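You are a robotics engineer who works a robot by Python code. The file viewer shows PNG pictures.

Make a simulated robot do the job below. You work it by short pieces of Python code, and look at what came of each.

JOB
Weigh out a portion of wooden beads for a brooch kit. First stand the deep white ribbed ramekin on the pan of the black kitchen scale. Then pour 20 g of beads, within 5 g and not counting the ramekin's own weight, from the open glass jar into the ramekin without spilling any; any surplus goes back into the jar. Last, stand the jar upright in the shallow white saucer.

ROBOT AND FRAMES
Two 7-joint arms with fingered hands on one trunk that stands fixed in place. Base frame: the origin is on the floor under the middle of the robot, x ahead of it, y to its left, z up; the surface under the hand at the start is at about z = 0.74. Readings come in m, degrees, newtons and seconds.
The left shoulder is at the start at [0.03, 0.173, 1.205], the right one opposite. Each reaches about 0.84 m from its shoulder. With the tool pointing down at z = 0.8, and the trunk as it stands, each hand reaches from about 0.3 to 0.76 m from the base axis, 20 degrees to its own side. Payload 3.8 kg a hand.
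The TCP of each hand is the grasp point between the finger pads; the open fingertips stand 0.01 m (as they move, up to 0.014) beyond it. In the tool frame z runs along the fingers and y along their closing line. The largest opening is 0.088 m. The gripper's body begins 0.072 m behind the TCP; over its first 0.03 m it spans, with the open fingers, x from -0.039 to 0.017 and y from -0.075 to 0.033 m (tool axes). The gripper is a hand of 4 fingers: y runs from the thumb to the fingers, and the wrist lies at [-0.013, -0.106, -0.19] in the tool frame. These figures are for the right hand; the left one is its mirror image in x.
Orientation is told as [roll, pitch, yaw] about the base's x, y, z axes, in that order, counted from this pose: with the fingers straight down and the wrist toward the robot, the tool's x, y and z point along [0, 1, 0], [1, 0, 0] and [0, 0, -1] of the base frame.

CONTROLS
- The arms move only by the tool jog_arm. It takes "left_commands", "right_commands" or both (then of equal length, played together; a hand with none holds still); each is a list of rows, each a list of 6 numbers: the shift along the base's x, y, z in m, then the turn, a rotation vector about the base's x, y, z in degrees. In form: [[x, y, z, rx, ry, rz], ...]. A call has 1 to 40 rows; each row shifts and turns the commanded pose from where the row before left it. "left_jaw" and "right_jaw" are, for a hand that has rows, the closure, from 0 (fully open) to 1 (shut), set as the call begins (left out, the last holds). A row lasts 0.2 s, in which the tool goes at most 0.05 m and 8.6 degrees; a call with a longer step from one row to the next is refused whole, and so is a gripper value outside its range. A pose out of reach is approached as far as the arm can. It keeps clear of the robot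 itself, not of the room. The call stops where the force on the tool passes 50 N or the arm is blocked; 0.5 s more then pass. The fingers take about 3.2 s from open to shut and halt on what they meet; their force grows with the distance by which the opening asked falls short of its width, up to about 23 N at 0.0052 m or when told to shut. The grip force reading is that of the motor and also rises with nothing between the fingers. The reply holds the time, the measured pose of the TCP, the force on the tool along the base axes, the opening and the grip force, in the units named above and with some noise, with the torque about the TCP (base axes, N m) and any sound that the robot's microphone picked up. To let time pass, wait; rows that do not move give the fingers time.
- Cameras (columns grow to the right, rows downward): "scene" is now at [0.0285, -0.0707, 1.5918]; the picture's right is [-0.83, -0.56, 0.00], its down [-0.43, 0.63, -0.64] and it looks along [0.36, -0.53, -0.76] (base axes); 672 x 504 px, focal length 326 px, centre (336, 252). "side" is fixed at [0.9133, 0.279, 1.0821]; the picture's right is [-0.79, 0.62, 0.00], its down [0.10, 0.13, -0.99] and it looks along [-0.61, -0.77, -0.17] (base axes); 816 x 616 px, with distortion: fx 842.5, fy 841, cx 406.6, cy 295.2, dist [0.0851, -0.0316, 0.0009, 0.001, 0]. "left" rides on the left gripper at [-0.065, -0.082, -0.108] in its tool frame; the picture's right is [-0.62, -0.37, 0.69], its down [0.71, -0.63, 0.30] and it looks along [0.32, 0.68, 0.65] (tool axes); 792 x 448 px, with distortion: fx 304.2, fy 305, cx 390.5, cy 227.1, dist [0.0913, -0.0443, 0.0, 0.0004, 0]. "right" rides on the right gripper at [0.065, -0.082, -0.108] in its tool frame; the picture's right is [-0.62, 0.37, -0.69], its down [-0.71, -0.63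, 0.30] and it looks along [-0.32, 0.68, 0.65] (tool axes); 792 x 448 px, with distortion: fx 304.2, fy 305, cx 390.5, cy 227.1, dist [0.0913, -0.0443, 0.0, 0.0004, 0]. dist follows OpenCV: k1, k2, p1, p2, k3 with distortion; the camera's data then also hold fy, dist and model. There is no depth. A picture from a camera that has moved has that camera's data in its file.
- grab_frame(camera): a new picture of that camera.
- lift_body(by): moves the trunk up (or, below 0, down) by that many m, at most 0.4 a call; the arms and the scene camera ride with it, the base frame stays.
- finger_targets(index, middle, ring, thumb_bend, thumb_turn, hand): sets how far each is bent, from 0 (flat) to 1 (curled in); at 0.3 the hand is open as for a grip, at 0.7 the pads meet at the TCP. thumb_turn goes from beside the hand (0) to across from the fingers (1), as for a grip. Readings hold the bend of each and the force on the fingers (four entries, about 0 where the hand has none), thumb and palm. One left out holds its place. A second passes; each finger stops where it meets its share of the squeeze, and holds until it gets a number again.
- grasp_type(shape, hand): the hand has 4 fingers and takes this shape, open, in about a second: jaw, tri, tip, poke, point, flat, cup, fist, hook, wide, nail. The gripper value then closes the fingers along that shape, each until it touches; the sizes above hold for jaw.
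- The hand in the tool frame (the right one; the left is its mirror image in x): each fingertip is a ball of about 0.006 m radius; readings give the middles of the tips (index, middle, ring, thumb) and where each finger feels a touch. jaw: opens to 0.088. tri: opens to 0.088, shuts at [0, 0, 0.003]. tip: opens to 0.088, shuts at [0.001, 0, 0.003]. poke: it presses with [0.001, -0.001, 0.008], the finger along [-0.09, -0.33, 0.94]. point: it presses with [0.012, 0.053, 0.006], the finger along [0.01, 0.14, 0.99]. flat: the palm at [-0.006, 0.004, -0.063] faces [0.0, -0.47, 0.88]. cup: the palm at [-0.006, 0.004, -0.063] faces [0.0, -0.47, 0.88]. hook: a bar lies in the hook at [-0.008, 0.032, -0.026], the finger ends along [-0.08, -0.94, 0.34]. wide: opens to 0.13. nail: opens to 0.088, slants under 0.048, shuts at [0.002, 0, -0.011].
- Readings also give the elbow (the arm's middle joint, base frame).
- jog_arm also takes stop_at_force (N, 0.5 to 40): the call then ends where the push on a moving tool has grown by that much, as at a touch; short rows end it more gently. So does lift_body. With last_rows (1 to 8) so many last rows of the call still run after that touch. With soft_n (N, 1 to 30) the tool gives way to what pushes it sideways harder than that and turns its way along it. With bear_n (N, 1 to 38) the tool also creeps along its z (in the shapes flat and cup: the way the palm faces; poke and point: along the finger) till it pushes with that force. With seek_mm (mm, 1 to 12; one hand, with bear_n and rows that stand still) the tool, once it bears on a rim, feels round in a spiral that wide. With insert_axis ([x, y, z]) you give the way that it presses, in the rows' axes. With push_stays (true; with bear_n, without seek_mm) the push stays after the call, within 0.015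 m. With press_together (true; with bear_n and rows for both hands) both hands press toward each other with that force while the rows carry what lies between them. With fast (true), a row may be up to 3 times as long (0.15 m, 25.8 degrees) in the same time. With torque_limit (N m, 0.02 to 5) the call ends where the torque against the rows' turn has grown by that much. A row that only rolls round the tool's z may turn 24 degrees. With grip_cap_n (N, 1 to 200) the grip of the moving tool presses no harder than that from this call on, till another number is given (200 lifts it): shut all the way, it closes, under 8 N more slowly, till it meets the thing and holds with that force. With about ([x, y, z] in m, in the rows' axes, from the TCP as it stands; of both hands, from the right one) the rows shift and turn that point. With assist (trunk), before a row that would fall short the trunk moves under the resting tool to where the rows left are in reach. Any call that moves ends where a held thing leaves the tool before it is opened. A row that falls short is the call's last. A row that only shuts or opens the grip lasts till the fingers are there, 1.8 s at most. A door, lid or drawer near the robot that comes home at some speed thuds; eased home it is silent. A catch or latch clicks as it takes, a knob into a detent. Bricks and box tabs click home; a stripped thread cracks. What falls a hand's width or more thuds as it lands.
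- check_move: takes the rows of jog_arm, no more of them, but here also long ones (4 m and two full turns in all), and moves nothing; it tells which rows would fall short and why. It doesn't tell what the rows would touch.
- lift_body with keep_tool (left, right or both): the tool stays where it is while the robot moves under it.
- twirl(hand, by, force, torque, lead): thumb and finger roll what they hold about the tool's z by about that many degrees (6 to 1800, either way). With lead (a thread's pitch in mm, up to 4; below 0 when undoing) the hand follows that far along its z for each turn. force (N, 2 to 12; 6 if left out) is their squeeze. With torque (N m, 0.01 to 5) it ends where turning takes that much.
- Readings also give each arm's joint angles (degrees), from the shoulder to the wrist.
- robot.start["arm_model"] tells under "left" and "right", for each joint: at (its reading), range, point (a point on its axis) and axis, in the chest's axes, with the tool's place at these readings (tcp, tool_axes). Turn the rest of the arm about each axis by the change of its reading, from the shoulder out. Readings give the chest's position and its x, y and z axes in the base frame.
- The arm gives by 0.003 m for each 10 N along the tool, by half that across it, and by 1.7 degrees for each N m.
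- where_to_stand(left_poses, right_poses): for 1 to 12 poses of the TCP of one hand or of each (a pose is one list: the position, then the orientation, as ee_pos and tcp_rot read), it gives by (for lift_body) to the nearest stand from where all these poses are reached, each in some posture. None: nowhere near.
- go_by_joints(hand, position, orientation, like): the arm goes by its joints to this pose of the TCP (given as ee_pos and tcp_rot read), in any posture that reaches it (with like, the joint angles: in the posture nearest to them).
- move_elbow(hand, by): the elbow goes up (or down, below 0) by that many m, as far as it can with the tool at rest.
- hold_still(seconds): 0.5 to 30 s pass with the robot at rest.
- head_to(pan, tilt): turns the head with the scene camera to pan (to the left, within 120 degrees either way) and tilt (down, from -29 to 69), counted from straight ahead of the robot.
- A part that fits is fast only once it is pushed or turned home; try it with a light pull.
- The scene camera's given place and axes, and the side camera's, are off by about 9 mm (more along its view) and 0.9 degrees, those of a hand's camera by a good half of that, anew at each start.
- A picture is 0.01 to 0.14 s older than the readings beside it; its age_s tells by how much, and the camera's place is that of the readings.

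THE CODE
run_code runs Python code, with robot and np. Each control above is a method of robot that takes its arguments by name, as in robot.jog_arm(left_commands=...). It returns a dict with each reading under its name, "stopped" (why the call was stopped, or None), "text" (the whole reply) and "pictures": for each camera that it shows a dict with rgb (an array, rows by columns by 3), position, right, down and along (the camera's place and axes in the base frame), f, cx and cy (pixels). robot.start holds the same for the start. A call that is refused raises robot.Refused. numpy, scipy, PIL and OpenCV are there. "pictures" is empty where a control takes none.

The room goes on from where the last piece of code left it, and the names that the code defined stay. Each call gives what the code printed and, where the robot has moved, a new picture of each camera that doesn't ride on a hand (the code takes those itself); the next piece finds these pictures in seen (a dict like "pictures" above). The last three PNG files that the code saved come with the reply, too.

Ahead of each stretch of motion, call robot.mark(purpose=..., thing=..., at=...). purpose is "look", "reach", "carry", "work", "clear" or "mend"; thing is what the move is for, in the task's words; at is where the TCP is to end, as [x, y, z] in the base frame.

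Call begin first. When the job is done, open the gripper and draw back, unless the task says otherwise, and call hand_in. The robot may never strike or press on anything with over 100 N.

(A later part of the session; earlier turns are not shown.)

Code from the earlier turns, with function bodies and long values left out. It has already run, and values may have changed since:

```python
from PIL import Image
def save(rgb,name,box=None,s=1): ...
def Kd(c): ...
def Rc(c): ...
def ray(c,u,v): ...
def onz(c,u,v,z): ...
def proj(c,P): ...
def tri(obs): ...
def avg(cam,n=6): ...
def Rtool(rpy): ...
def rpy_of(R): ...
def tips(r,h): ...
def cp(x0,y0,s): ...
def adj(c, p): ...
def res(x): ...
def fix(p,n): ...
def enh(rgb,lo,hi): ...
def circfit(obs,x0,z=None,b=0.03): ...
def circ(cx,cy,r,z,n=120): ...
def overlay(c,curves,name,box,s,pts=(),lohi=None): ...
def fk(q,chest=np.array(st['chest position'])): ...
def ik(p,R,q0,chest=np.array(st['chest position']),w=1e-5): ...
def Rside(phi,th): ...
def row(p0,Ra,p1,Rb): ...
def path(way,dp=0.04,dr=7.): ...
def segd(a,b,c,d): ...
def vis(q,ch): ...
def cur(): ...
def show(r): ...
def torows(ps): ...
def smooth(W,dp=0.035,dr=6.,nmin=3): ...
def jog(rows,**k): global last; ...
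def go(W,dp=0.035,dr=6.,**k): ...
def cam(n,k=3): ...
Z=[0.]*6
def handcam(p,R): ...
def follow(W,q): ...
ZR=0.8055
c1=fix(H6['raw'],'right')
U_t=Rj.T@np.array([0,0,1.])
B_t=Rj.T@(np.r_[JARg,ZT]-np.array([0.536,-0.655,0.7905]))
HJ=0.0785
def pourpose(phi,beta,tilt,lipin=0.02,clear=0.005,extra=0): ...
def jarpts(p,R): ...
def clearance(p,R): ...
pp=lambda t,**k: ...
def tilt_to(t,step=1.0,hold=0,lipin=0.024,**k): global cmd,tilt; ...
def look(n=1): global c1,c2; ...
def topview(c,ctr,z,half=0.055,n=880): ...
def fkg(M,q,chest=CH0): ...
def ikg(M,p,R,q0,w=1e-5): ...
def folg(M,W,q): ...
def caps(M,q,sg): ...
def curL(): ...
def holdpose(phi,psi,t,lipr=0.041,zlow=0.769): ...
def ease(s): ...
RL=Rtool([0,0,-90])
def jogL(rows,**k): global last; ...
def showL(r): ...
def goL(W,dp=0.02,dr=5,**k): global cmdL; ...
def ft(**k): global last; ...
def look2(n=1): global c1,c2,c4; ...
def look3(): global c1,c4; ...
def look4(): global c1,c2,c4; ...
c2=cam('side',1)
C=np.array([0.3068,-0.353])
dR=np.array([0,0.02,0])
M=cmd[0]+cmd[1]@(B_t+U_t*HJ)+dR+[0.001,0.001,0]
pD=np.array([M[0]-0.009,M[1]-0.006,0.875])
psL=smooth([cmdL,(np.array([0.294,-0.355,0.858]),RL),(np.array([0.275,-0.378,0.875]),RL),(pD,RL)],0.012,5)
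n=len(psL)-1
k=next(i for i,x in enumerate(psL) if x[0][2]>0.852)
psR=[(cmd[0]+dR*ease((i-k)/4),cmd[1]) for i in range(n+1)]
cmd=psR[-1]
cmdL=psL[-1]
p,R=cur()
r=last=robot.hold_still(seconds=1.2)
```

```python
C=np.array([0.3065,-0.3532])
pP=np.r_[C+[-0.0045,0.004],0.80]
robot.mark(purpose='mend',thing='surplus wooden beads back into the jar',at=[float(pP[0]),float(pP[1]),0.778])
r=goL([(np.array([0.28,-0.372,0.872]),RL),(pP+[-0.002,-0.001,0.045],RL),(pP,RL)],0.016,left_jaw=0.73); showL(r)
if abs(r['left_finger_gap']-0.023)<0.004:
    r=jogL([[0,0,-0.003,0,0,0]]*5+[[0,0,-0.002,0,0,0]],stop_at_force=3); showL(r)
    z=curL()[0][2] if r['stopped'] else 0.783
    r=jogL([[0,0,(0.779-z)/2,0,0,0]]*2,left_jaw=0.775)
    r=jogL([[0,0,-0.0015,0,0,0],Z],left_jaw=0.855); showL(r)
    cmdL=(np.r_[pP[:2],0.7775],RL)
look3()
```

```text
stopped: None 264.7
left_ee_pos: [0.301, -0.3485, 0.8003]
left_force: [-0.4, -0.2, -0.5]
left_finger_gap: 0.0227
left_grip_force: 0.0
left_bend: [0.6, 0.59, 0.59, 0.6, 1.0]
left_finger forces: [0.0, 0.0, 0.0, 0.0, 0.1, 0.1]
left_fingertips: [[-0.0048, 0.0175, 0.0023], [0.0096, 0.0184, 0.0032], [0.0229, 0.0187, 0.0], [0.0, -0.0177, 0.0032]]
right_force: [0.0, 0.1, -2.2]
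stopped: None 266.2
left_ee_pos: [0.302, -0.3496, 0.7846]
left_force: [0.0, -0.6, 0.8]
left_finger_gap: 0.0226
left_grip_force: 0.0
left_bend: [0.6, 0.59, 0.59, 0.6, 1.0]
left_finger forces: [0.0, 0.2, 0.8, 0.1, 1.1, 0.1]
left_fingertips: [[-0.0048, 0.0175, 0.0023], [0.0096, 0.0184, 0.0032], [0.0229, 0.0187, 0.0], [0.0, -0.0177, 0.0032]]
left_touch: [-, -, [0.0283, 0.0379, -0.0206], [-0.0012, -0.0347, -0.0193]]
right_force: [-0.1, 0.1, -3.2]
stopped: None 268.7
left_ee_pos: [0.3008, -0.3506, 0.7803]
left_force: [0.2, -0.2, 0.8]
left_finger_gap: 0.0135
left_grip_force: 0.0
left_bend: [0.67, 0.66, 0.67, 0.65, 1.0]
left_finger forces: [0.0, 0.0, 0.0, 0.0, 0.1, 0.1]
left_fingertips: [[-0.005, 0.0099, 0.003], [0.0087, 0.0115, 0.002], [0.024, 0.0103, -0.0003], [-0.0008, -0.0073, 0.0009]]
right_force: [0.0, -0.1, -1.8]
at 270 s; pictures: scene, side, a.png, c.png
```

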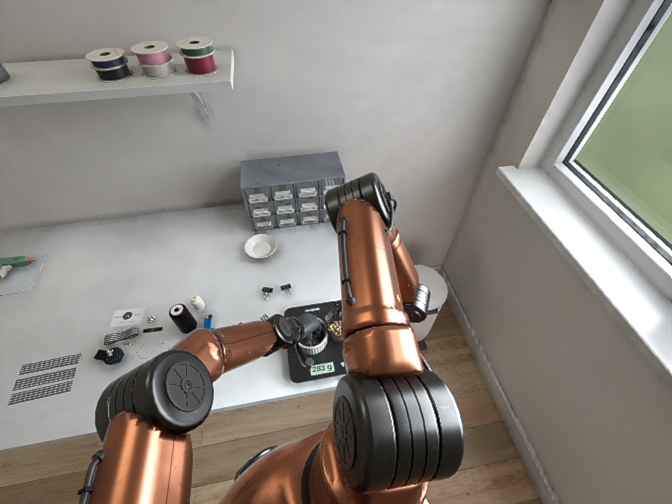

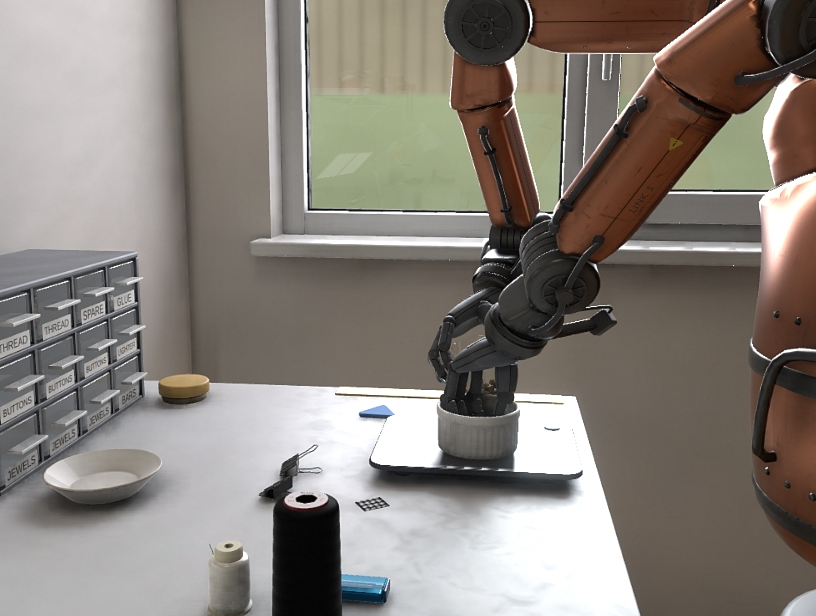

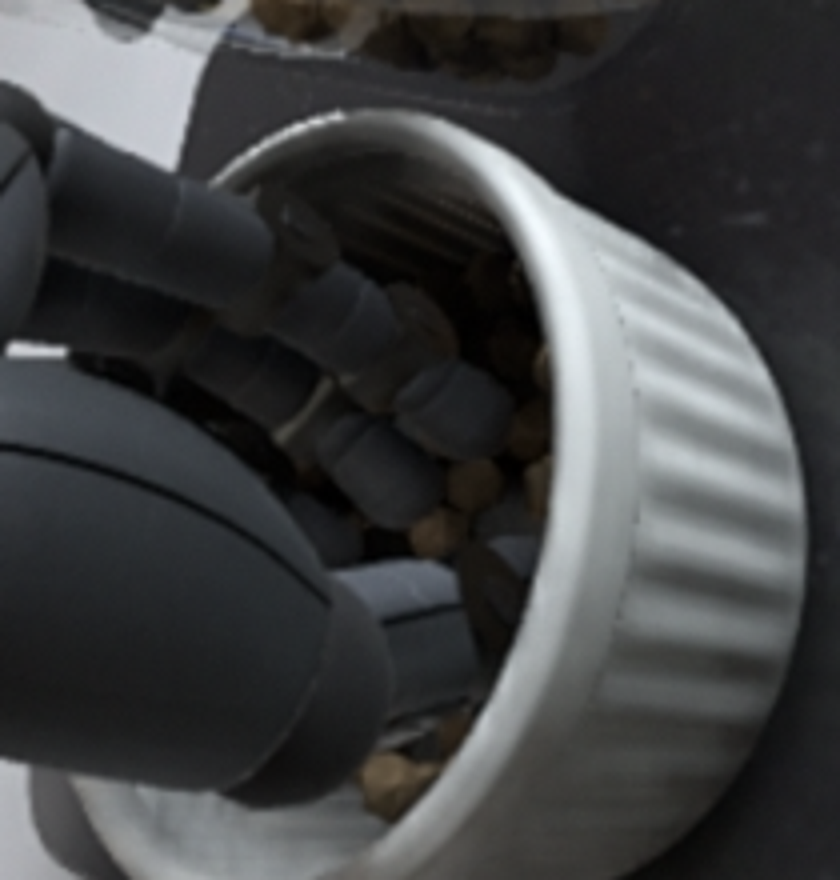

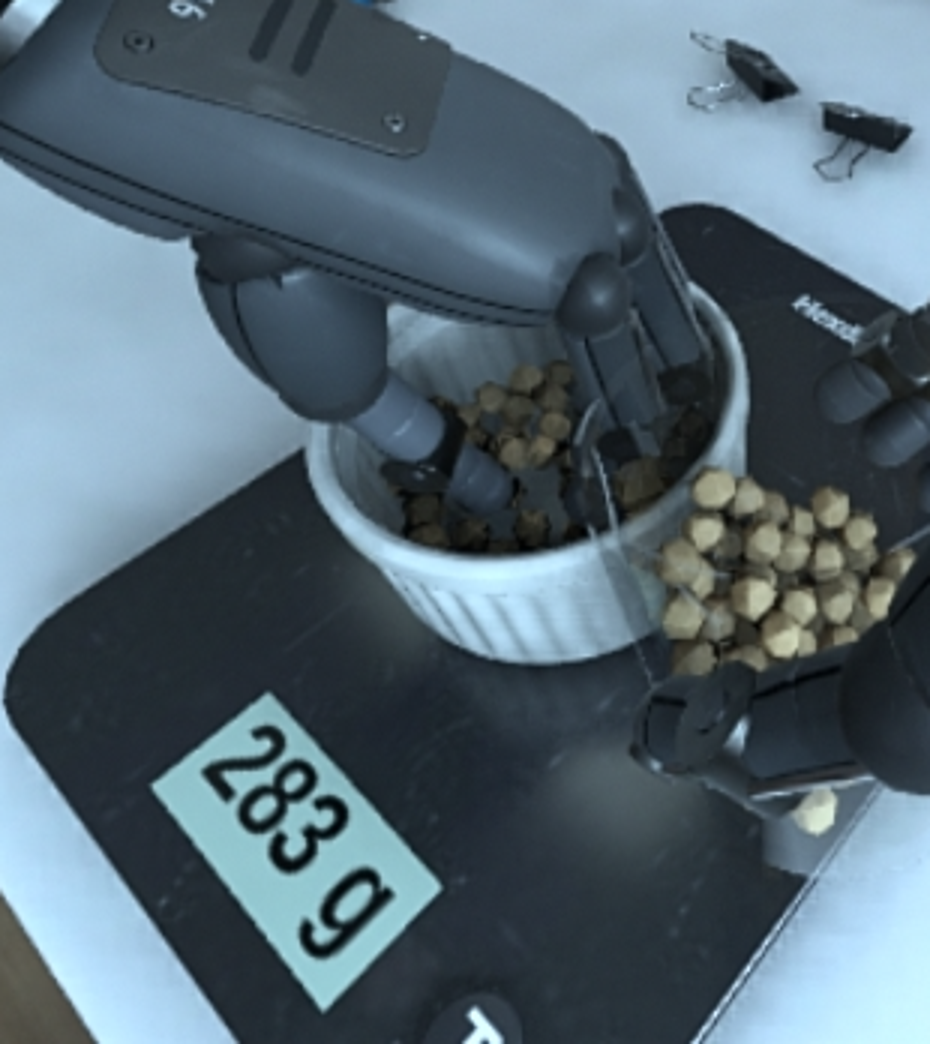

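```python
r=jogL([[0.0003,0,-0.0012,0,0,0]]*3+[Z]); showL(r)
r=jogL([Z]*2,left_jaw=0.945); showL(r)
cmdL=(cmdL[0]+[0.0009,0,-0.0036],RL)
look3(); overlay(c4,[],'a.png',(350,240,470,360),7,lohi=(0,130))
```

```text
stopped: None 274.7
left_ee_pos: [0.3025, -0.3492, 0.7768]
left_force: [-1.2, 1.3, 4.1]
left_finger_gap: 0.0121
left_grip_force: 0.0
left_bend: [0.64, 0.64, 0.65, 0.65, 1.0]
left_finger forces: [0.0, 0.0, 2.0, 0.1, 0.6, 0.0]
left_fingertips: [[-0.006, 0.012, 0.0025], [0.0094, 0.0117, 0.004], [0.0231, 0.0123, -0.0003], [0.0001, -0.013, 0.0035]]
left_touch: [-, -, [0.0295, 0.0377, -0.0266], [-0.0026, -0.0159, 0.0094]]
right_force: [0.2, 0.9, -3.3]
stopped: stopped in row 1 (left hand): the held thing left the tool; the commanded pose is now the measured one 275.8
left_ee_pos: [0.3026, -0.3488, 0.7763]
left_force: [0.3, 0.7, 2.5]
left_mean force: [-0.5, 0.32, 2.8]
left_finger_gap: 0.0073
left_grip_force: 3.1
left_bend: [0.7, 0.7, 0.7, 0.75, 1.0]
left_finger forces: [0.1, 0.0, 0.0, 0.0, 0.1, 0.0]
left_fingertips: [[-0.0045, 0.0068, 0.0026], [0.0096, 0.0068, 0.0022], [0.022, 0.0047, -0.0001], [-0.0001, -0.0025, 0.0003]]
right_force: [0.2, -0.4, -2.2]
at 278 s; pictures: scene, side, c.png, a.png
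```

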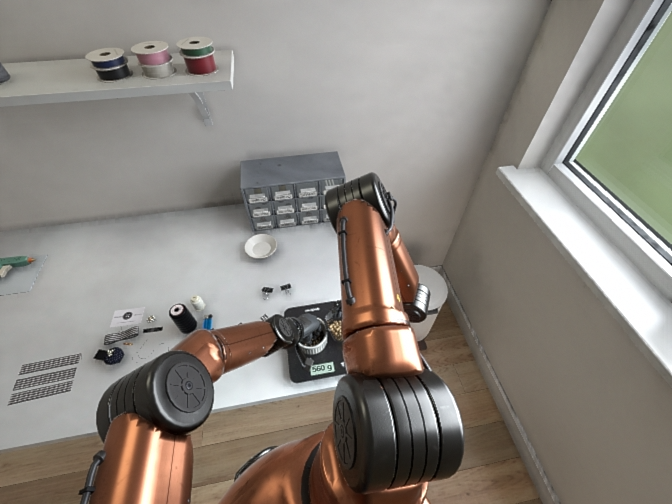

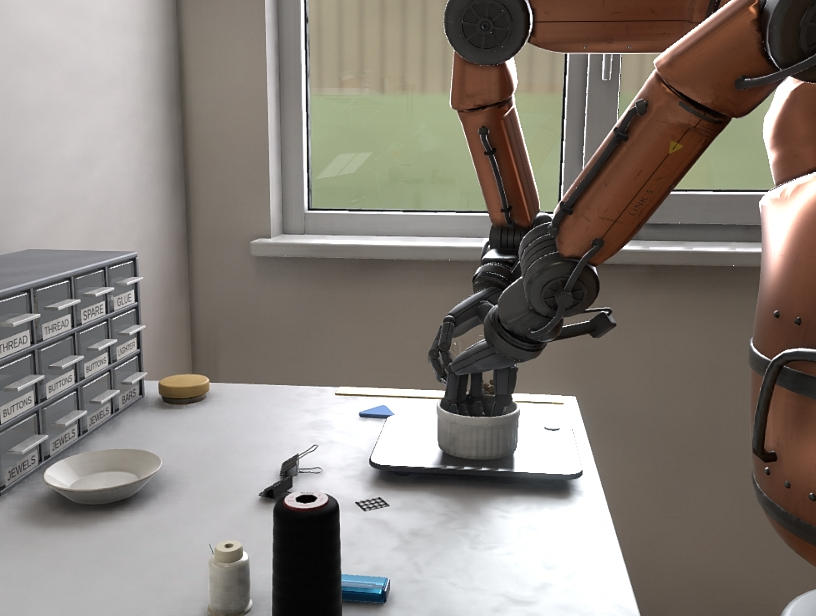

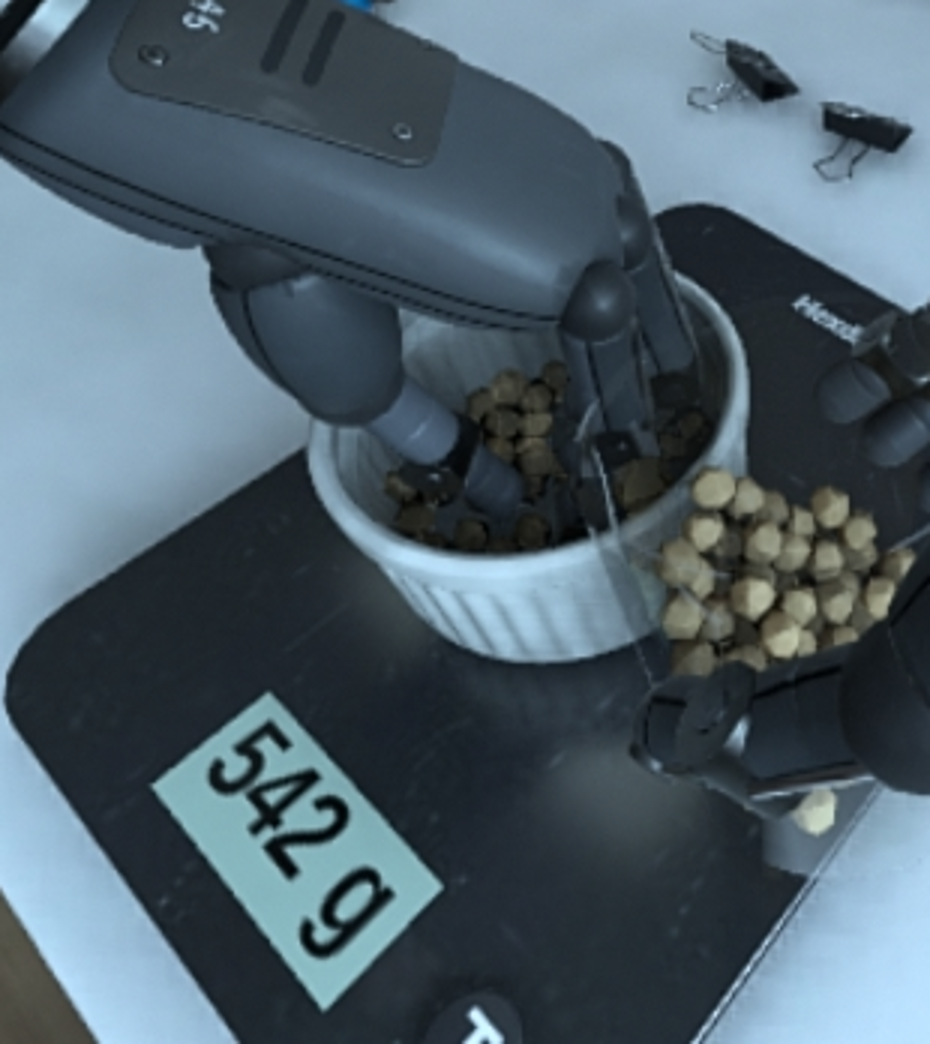

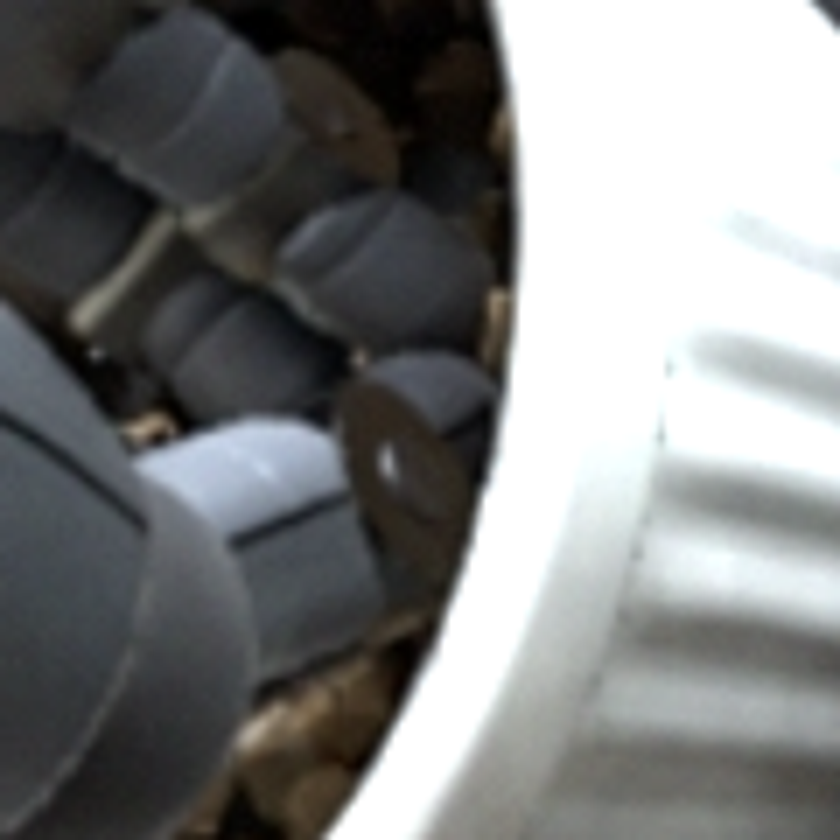

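```python
import inspect
print(curL(), cmdL, C, M, pD)
print(last['text'])
```

```text
(array([ 0.3026, -0.3488,  0.7763]), array([[ 1.    ,  0.0017,  0.0035],
       [ 0.0017, -1.    ,  0.0018],
       [ 0.0035, -0.0017, -1.    ]])) (array([ 0.3029, -0.3492,  0.7739]), array([[ 1.,  0.,  0.],
       [ 0., -1.,  0.],
       [ 0.,  0., -1.]])) [ 0.3065 -0.3532] [ 0.2568 -0.4059  0.8532] [ 0.2478 -0.4119  0.875 ]
clock: 275.8
left_ee_pos: [0.3026, -0.3488, 0.7763]
left_tcp_rot: [0.2, 0.1, -89.9]
left_force: [0.3, 0.7, 2.5]
left_mean force: [-0.5, 0.32, 2.8]
left_wrist_torque: [0.0, 0.02, -0.02]
left_finger_gap: 0.0073
left_grip_force: 3.1
left_shape: jaw
left_bend: [0.7, 0.7, 0.7, 0.75, 1.0]
left_finger forces: [0.1, 0.0, 0.0, 0.0, 0.1, 0.0]
left_fingertips: [[-0.0045, 0.0068, 0.0026], [0.0096, 0.0068, 0.0022], [0.022, 0.0047, -0.0001], [-0.0001, -0.0025, 0.0003]]
left_joint angles: [-37.8, 100.6, 13.9, 66.3, 1.8, 3.0, -57.9]
left_elbow: [0.2674, -0.0438, 1.1882]
right_ee_pos: [0.2537, -0.4064, 0.8224]
right_tcp_rot: [43.8, 5.9, -28.4]
right_force: [0.2, -0.4, -2.2]
right_mean force: [0.02, -0.39, -2.51]
right_wrist_torque: [-0.03, 0.01, 0.03]
right_finger_gap: 0.0579
right_grip_force: 16.0
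right_shape: wide
right_bend: [0.44, 0.43, 0.45, 0.44, 0.98]
right_finger forces: [8.5, 5.2, 2.2, 0.0, 15.3, 0.0]
right_fingertips: [[0.0043, 0.0329, 0.0029], [-0.0085, 0.0362, 0.0045], [-0.0232, 0.0342, 0.0004], [0.0007, -0.0354, 0.0036]]
right_touch: [[0.0053, 0.031, 0.0023], [-0.0086, 0.0325, 0.0029], [-0.022, 0.0306, 0.0003], [0.0013, -0.0337, -0.0022]]
right_joint angles: [44.5, 65.7, -41.8, 112.6, -72.7, -79.6, 60.3]
right_elbow: [0.2298, -0.4254, 1.2286]
left joints allow a turn about the tool's z of: [40.0, -40.0]
trunk travel left (down, up): [-0.212, 0.378]
chest position: [0.0001, -0.0016, 1.2051]
chest axes: [[1.0, 0.0, -0.0002], [0.0, 1.0, 0.0003], [0.0002, -0.0003, 1.0]]
head pan, tilt: [-55.6, 49.9]
stopped in row 1 (left hand): the held thing left the tool; the commanded pose is now the measured one
at 278 s; pictures: none, as the robot has not moved
```

```python
cmdL=(curL()[0],RL)
robot.mark(purpose='mend',thing='surplus wooden beads back into the jar',at=[0.3026,-0.3488,0.815])
r=goL([(np.array([0.3026,-0.3488,0.815]),RL)],dp=0.008)
showL(r)
import time; time.sleep(1.0)
look3()
```

```text
stopped: None 280.1
left_ee_pos: [0.3015, -0.3496, 0.8153]
left_force: [0.2, 0.0, -0.3]
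left_finger_gap: 0.0065
left_grip_force: 0.0
left_bend: [0.68, 0.67, 0.68, 0.67, 1.0]
left_finger forces: [0.0, 0.0, 0.0, 0.1, 0.0, 0.0]
left_fingertips: [[-0.005, 0.0081, 0.0027], [0.0089, 0.0086, 0.0032], [0.0233, 0.0083, 0.0005], [0.0, -0.0093, 0.0012]]
right_force: [-0.4, 0.9, -1.7]
at 280 s; pictures: scene, side, a.png, c.png
```

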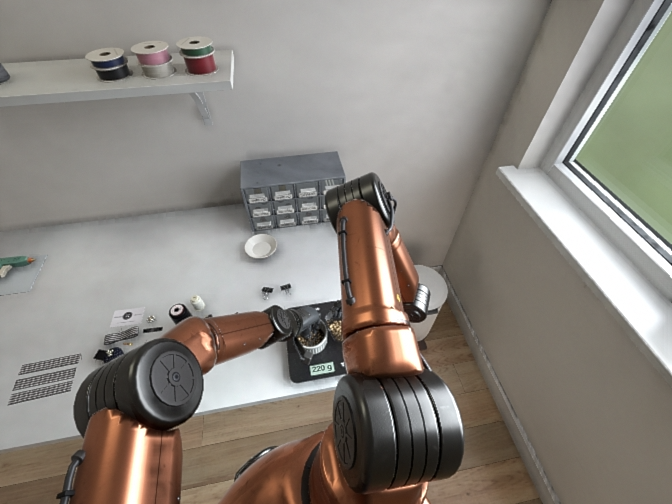

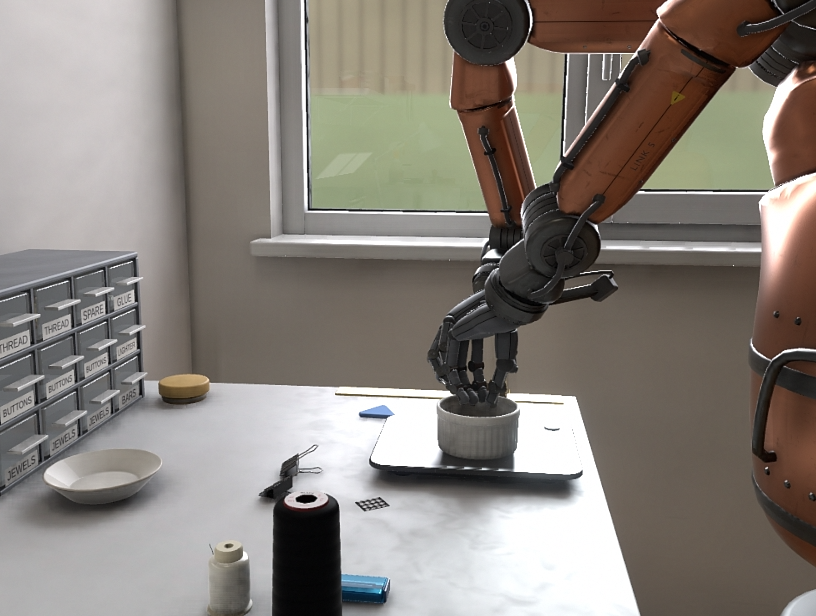

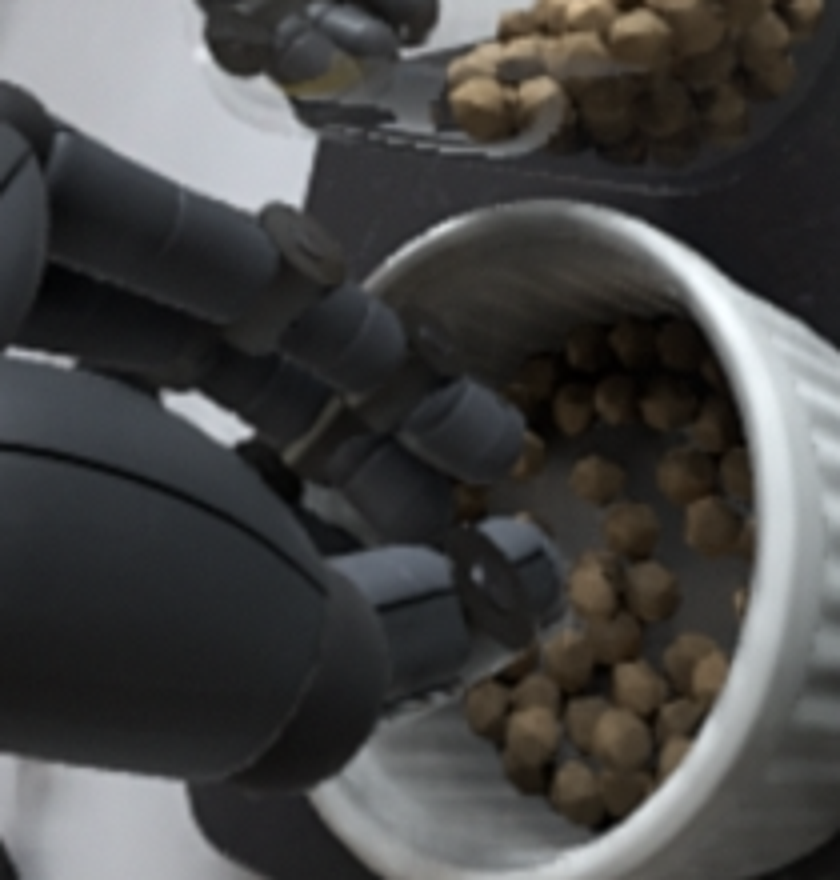

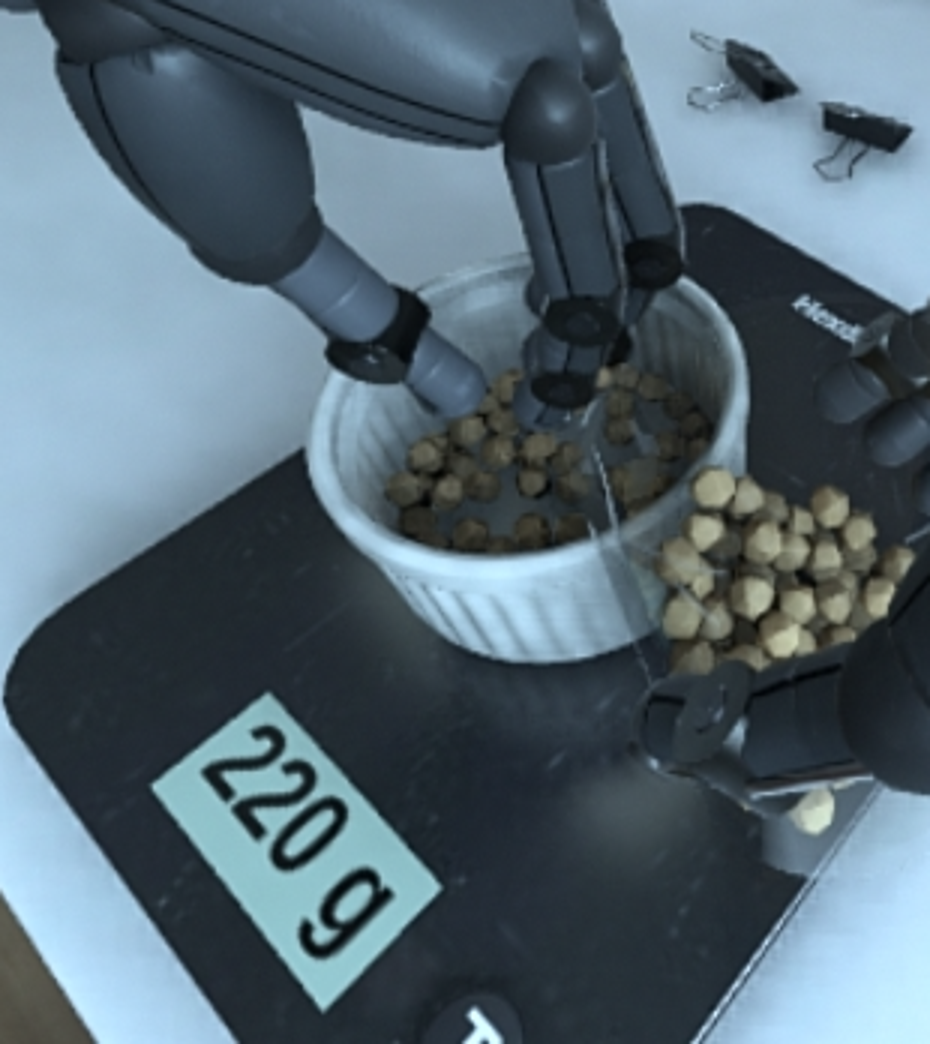

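```python
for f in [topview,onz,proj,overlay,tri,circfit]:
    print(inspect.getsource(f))
c4,c1=cam('left',6),cam('right',6)
def px(u,v): return (290+u/4,170+v/4)
B={}
for k,(u,v) in dict(a=(597,478),b=(632,528),c=(592,588),d=(652,592),e=(612,636),f=(570,660),g=(685,475),h=(712,525),i=(577,408),j=(620,400),k=(668,402),l=(640,688),m=(622,738)).items():
    B[k]=onz(c4,*px(u,v),0.7705) if len(inspect.signature(onz).parameters)==4 else onz(c4,px(u,v),0.7705)
    print(k,B[k])
for p in ['cd','ce','ef','gh','ij','jk','de','lm']:
    print(p,np.linalg.norm(B[p[0]]-B[p[1]]))
overlay(c4,[],'a.png',(390,230,500,390),7)
overlay(c1,[],'c.png',(205,180,365,320),6)
```

```text
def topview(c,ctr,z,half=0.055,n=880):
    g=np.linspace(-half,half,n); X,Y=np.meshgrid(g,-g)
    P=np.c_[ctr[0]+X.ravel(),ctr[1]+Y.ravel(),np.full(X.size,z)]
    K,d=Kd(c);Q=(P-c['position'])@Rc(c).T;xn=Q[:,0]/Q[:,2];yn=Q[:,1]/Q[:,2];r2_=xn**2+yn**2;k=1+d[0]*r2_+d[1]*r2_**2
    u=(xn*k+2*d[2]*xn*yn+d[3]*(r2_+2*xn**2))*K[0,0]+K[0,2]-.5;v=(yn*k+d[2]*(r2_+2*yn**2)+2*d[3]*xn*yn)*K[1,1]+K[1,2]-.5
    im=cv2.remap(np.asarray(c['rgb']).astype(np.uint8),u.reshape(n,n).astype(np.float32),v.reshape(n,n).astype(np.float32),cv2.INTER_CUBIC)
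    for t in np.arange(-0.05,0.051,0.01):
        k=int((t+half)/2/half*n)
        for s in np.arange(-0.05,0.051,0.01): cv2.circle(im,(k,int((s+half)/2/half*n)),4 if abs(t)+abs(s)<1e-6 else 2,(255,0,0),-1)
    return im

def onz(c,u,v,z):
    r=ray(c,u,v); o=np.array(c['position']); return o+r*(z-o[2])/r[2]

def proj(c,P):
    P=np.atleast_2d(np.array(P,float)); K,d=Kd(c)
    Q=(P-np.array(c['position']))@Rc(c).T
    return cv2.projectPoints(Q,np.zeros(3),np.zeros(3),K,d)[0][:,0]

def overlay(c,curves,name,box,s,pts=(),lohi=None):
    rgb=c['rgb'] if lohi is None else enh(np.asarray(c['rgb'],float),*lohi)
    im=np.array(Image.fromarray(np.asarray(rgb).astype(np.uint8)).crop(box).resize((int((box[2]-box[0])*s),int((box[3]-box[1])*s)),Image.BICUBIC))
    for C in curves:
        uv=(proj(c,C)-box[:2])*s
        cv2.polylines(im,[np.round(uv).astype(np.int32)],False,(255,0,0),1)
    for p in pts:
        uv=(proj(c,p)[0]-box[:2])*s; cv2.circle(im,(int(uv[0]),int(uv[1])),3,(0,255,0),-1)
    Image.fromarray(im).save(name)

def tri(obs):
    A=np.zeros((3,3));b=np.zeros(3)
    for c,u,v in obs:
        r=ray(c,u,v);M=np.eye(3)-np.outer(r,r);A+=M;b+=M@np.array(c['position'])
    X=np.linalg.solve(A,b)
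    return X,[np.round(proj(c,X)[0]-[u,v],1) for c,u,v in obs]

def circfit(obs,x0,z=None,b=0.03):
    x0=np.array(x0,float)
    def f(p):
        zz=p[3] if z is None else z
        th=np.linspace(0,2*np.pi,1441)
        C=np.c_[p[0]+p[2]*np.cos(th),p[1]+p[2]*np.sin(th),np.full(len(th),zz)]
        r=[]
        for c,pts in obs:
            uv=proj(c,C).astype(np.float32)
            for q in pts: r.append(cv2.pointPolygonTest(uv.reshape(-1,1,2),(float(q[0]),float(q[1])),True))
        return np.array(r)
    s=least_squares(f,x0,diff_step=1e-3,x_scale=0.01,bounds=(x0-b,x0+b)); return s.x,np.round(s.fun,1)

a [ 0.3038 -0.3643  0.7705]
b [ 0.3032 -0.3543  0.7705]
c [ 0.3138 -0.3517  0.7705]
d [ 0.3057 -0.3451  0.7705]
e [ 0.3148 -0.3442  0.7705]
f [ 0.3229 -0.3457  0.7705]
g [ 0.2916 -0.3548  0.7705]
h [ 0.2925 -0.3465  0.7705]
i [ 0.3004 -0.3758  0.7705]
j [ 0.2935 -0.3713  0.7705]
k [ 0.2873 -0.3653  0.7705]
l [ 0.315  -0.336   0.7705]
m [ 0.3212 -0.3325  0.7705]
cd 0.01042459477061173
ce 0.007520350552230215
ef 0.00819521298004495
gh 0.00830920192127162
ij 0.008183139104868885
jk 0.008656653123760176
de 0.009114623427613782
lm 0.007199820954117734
at 280 s; pictures: a.png, c.png
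```

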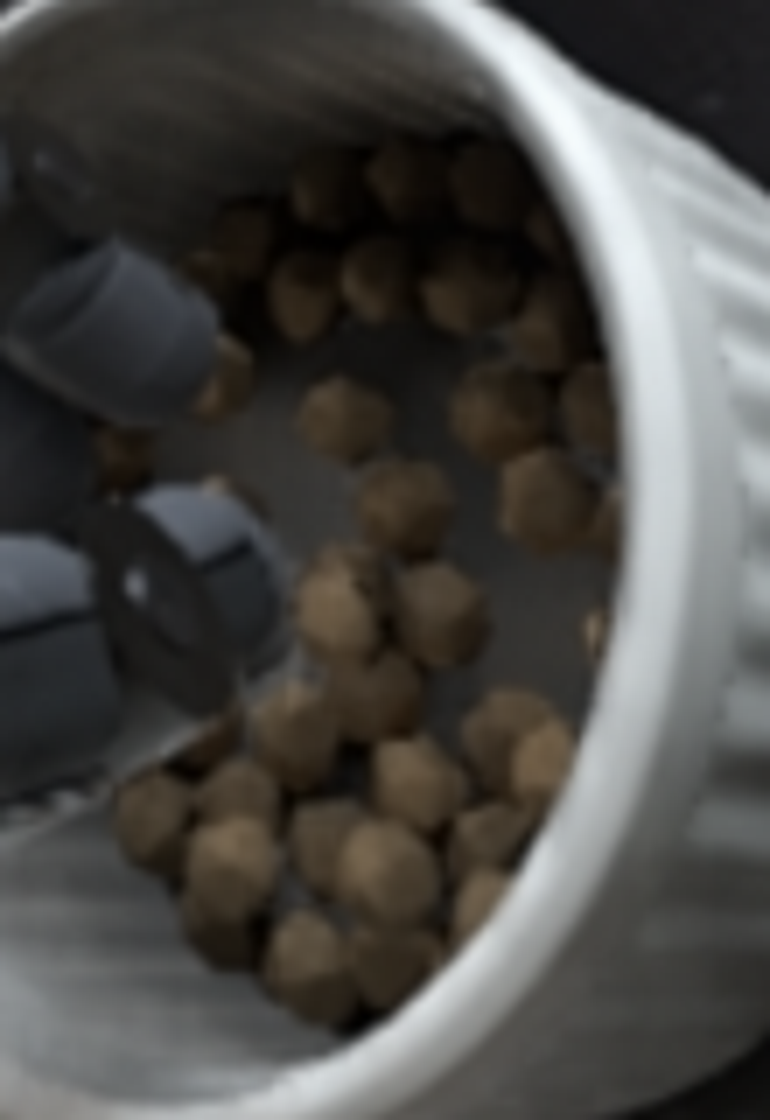

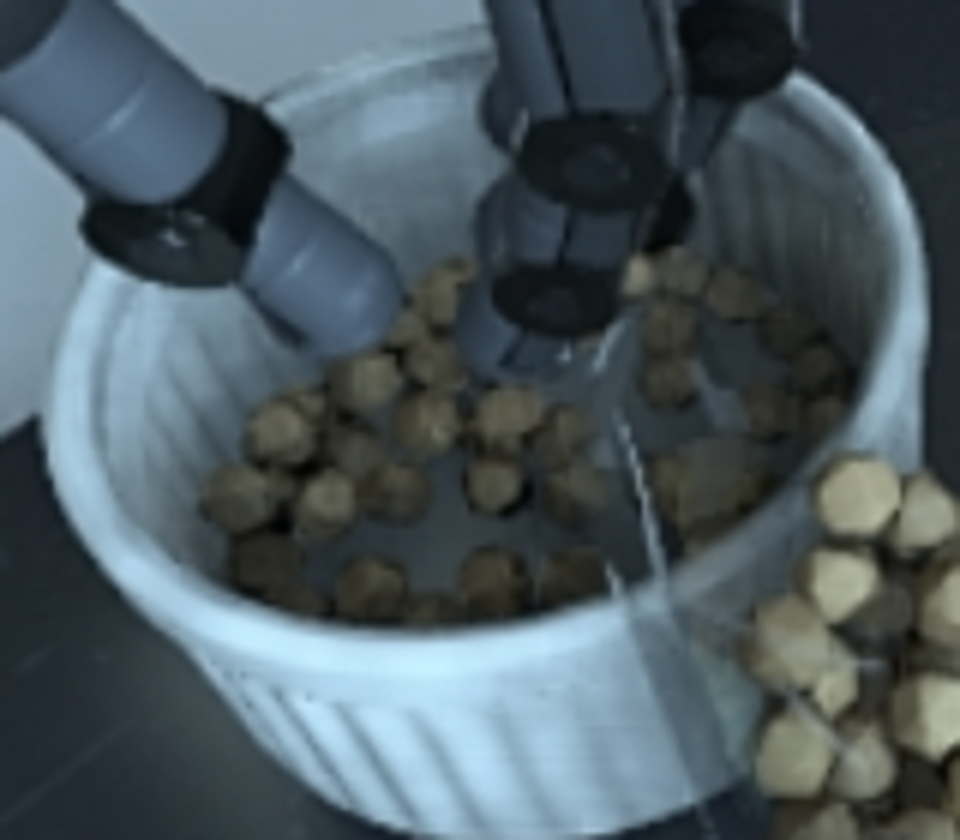

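```python
import types
g=dict(globals())
print([k for k,v in g.items() if isinstance(v,types.FunctionType)])
print([(k,type(v).__name__) for k,v in g.items() if not isinstance(v,(types.FunctionType,types.ModuleType)) and not k.startswith('_')])
for k,v in g.items():
    if isinstance(v,dict) and 'left_bend' in v: print(k,v['clock'],v['left_bend'],v['left_fingertips'],v['left_ee_pos'])
for u,v in [(50,605),(300,450),(660,222),(8,700),(240,1035),(720,1035),(880,790),(740,212),(925,315)]:
    print(u,v,onz(c1,110+u/3,100+v/3,0.7595))
Image.fromarray(topview(c4,C,0.7705)).save('a.png');Image.fromarray(topview(c1,C,0.7705)).save('c.png');Image.fromarray(topview(c4,C,0.8055)).save('b.png')
```

```text
['save', 'least_squares', 'Kd', 'Rc', 'ray', 'onz', 'proj', 'tri', 'avg', 'Rtool', 'rpy_of', 'tips', 'cp', 's1', 's2', 'd1', 'd2', 'd3', 'r1', 'r2', 'r3', 'l1', 'f', 'e', 'adj', 'res', 'fix', 'enh', 'circfit', 'j1', 'k1', 's3', 'circ', 'overlay', 'fk', 'ik', 'Rside', 'row', 'path', 'segd', 'vis', 'pourpose', 'cur', 'show', 'torows', 'smooth', 'jog', 'go', 'cam', 'handcam', 'follow', 'h4', 'h2', 's4', 'd4', 'jarpts', 'clearance', 'pp', 'look', 'tilt_to', 'topview', 'fkg', 'ikg', 'folg', 'caps', 'curL', 'holdpose', 'ease', 'look2', 'jogL', 'showL', 'goL', 'ft', 'look3', 'look4', 'px']
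[('robot', 'Robot'), ('seen', 'dict'), ('st', 'dict'), ('k', 'str'), ('v', 'int'), ('P0', 'dict'), ('r', 'dict'), ('pr', 'dict'), ('Rot', 'type'), ('sc', 'dict'), ('sd', 'dict'), ('rh', 'dict'), ('lh', 'dict'), ('R0', 'ndarray'), ('tR', 'ndarray'), ('tL', 'ndarray'), ('feat', 'dict'), ('known', 'list'), ('cams', 'dict'), ('names', 'list'), ('c', 'dict'), ('uv', 'tuple'), ('X', 'ndarray'), ('X0', 'dict'), ('keys', 'list'), ('x', 'ndarray'), ('corr', 'dict'), ('n', 'int'), ('j', 'int'), ('SC', 'dict'), ('SD', 'dict'), ('RH', 'dict'), ('ZT', 'float'), ('nm', 'str'), ('p', 'str'), ('z', 'float'), ('g', 'ndarray'), ('jb', 'tuple'), ('jt', 'tuple'), ('a', 'tuple'), ('cs', 'list'), ('AM', 'dict'), ('q_at', 'ndarray'), ('PT', 'ndarray'), ('AX', 'ndarray'), ('RNG', 'ndarray'), ('RAM', 'ndarray'), ('JAR', 'ndarray'), ('SAU', 'ndarray'), ('SCL', 'ndarray'), ('A', 'ndarray'), ('B', 'dict'), ('PAN', 'ndarray'), ('p0', 'ndarray'), ('Rs', 'ndarray'), ('Rr', 'ndarray'), ('way', 'list'), ('rows', 'list'), ('phi', 'int'), ('th', 'int'), ('CH0', 'ndarray'), ('DISP', 'ndarray'), ('dz', 'float'), ('ch', 'ndarray'), ('q', 'ndarray'), ('W', 'list'), ('i', 'int'), ('R', 'ndarray'), ('qj', 'ndarray'), ('PchipInterpolator', 'type'), ('Slerp', 'type'), ('last', 'dict'), ('gR', 'ndarray'), ('c1', 'dict'), ('c2', 'dict'), ('c3', 'dict'), ('T', 'ndarray'), ('H1', 'dict'), ('H2', 'dict'), ('Z', 'list'), ('zgrab', 'float'), ('pR', 'ndarray'), ('H3', 'dict'), ('qn', 'ndarray'), ('CAMT', 'ndarray'), ('CAMR', 'ndarray'), ('Rj', 'ndarray'), ('gj', 'ndarray'), ('beta', 'int'), ('H4', 'dict'), ('obs', 'list'), ('s', 'float64'), ('RJ', 'float'), ('RAM2', 'ndarray'), ('ZR', 'float'), ('hj', 'ndarray'), ('H5', 'dict'), ('H6', 'dict'), ('pg', 'ndarray'), ('Rg', 'ndarray'), ('JARg', 'ndarray'), ('U_t', 'ndarray'),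 ('B_t', 'ndarray'), ('HJ', 'float'), ('DC', 'ndarray'), ('PHI', 'int'), ('BETA', 'int'), ('pe', 'ndarray'), ('Re', 'ndarray'), ('ps', 'list'), ('cl', 'list'), ('chk', 'str'), ('cmd', 'tuple'), ('tilt', 'int'), ('ts', 'list'), ('H7', 'dict'), ('AL', 'dict'), ('ql0', 'ndarray'), ('qr0', 'ndarray'), ('QL', 'dict'), ('yaw', 'int'), ('RL', 'ndarray'), ('q1', 'ndarray'), ('e1', 'float64'), ('q2', 'ndarray'), ('e2', 'float64'), ('psi', 'int'), ('hp', 'tuple'), ('M', 'ndarray'), ('L', 'list'), ('N', 'int'), ('psR', 'list'), ('t', 'float64'), ('zl', 'float64'), ('lr', 'float64'), ('pL0', 'ndarray'), ('pl', 'ndarray'), ('Rl', 'ndarray'), ('psL', 'list'), ('ql', 'ndarray'), ('qr', 'ndarray'), ('out', 'ndarray'), ('b', 'float'), ('cmdL', 'tuple'), ('c4', 'dict'), ('RAM3', 'ndarray'), ('pD', 'ndarray'), ('C', 'ndarray'), ('dR', 'ndarray'), ('pP', 'ndarray'), ('u', 'int')]
st 0.0 [0.3, 0.3, 0.3, 0.3, 0.97] [[-0.0049, 0.0489, 0.0016], [0.009, 0.0497, 0.0026], [0.0234, 0.05, 0.0006], [0.0002, -0.0498, 0.0014]] [0.4276, -0.0493, 1.1093]
r 280.1 [0.68, 0.67, 0.68, 0.67, 1.0] [[-0.005, 0.0081, 0.0027], [0.0089, 0.0086, 0.0032], [0.0233, 0.0083, 0.0005], [0.0, -0.0093, 0.0012]] [0.3015, -0.3496, 0.8153]
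last 280.1 [0.68, 0.67, 0.68, 0.67, 1.0] [[-0.005, 0.0081, 0.0027], [0.0089, 0.0086, 0.0032], [0.0233, 0.0083, 0.0005], [0.0, -0.0093, 0.0012]] [0.3015, -0.3496, 0.8153]
50 605 [ 0.2909 -0.244   0.7595]
300 450 [ 0.3293 -0.2856  0.7595]
660 222 [ 0.4133 -0.3747  0.7595]
8 700 [ 0.2694 -0.2446  0.7595]
240 1035 [ 0.2047 -0.3078  0.7595]
720 1035 [ 0.1948 -0.3887  0.7595]
880 790 [ 0.2309 -0.4221  0.7595]
740 212 [ 0.4167 -0.4011  0.7595]
925 315 [ 0.3645 -0.455   0.7595]
at 280 s; pictures: a.png, c.png, b.png
```

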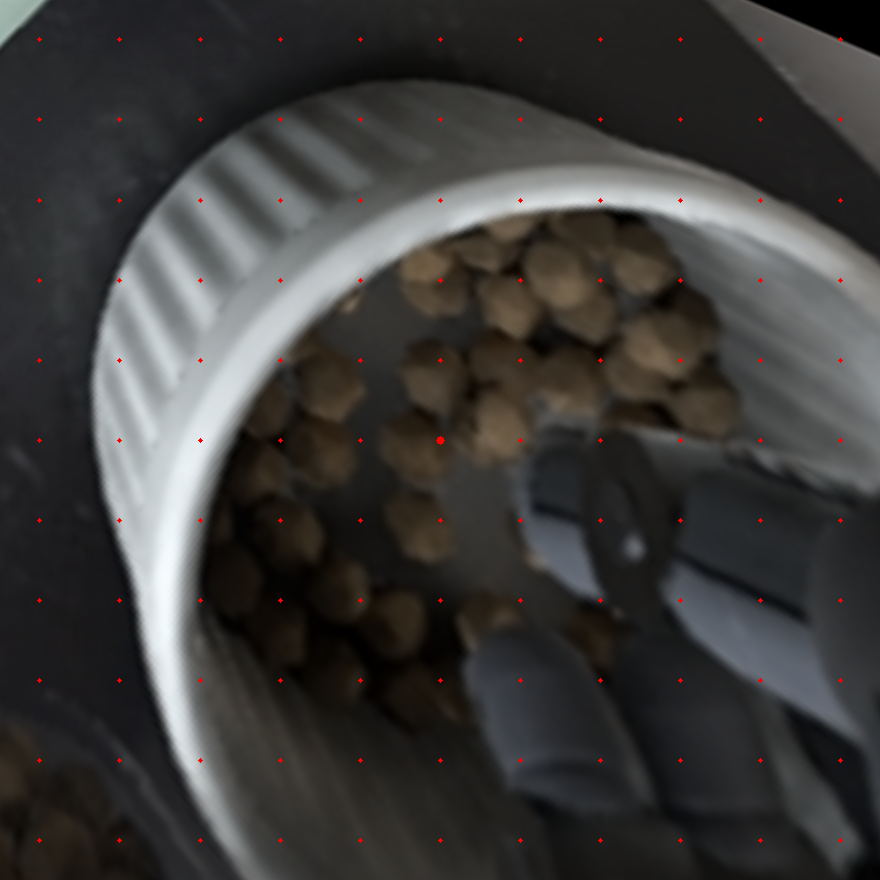

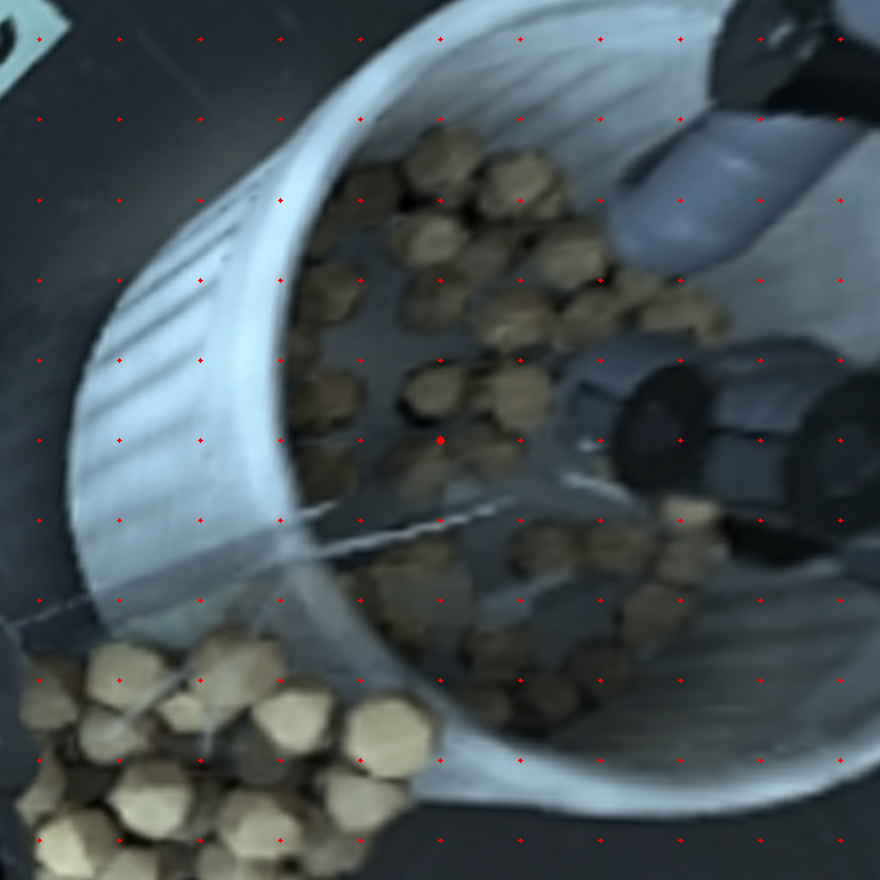

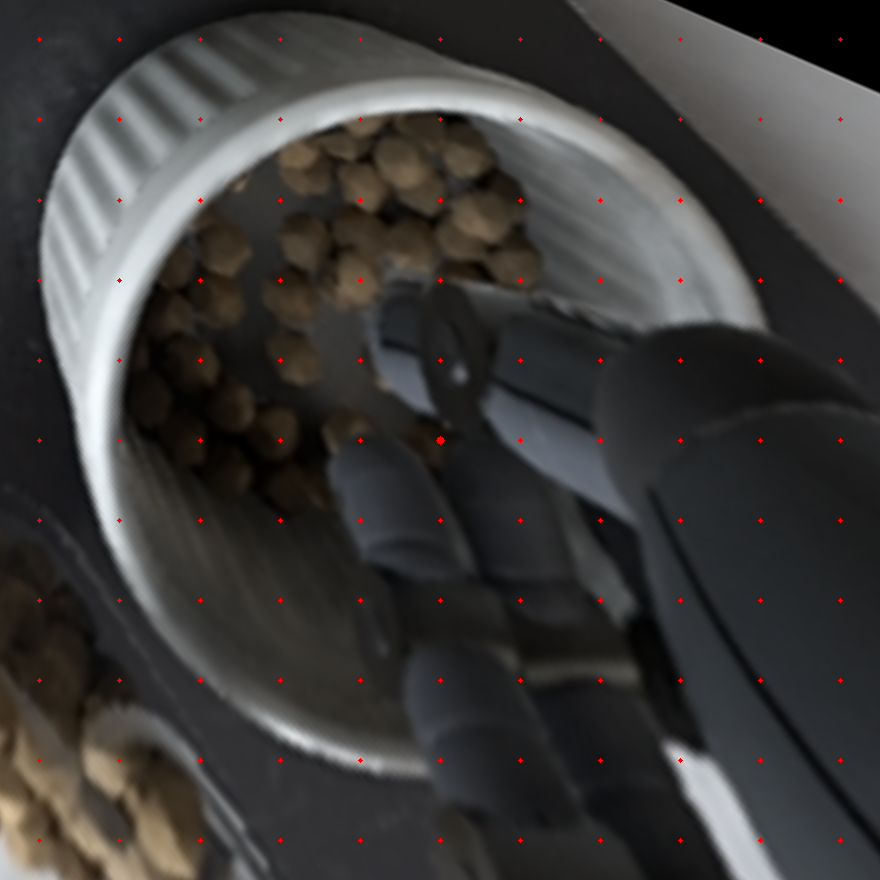

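```python
C=np.array([0.306,-0.3535])
xs=C[0]-0.008; ys=C[1]+0.023
robot.mark(purpose='mend',thing='surplus wooden beads back into the jar',at=[xs,ys,0.779])
r=goL([(np.array([0.300,-0.342,0.821]),RL),(np.array([xs,ys,0.821]),RL)],dp=0.004,left_jaw=0.3)
r=ft(index=0.39,middle=0.39,ring=0.39,thumb_bend=0.0)
showL(r)
if r['left_bend'][3]>0.4:
    last=robot.hold_still(seconds=1.0); showL(last)
r=goL([(np.array([xs,ys,0.779]),RL)],dp=0.005,stop_at_force=2.5)
showL(r); print(tips(r,'left')-np.r_[C,0.766])
look3()
```

```text
stopped: None 283.2
left_ee_pos: [0.2985, -0.3315, 0.8216]
left_force: [-0.4, -0.2, -0.8]
left_mean force: [0.04, -0.04, -0.06]
left_finger_gap: 0.0818
left_grip_force: 0.1
left_bend: [0.39, 0.39, 0.39, 0.28, 0.99]
left_finger forces: [0.0, 0.1, 0.0, 0.0, 0.0, 0.0]
left_fingertips: [[-0.0045, 0.0397, 0.0043], [0.0095, 0.0409, 0.0047], [0.0227, 0.0399, 0.0003], [0.0034, -0.0579, -0.0014]]
right_force: [0.4, 0.7, -3.3]
stopped: None 286.3
left_ee_pos: [0.2978, -0.3301, 0.7778]
left_force: [-0.1, 0.3, 1.0]
left_finger_gap: 0.0911
left_grip_force: 0.1
left_bend: [0.39, 0.39, 0.39, 0.0, 0.98]
left_finger forces: [0.1, 0.0, 0.0, 0.0, 0.1, 0.0]
left_fingertips: [[-0.0057, 0.0405, 0.0034], [0.0095, 0.0409, 0.0047], [0.0227, 0.0399, 0.0003], [0.0046, -0.0648, -0.0058]]
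right_force: [0.6, 0.2, -2.9]
[[-0.0138 -0.0171  0.0084]
 [ 0.0014 -0.0175  0.0071]
 [ 0.0146 -0.0165  0.0116]
 [-0.0037  0.0882  0.0176]]
at 288 s; pictures: scene, side, a.png, c.png
```

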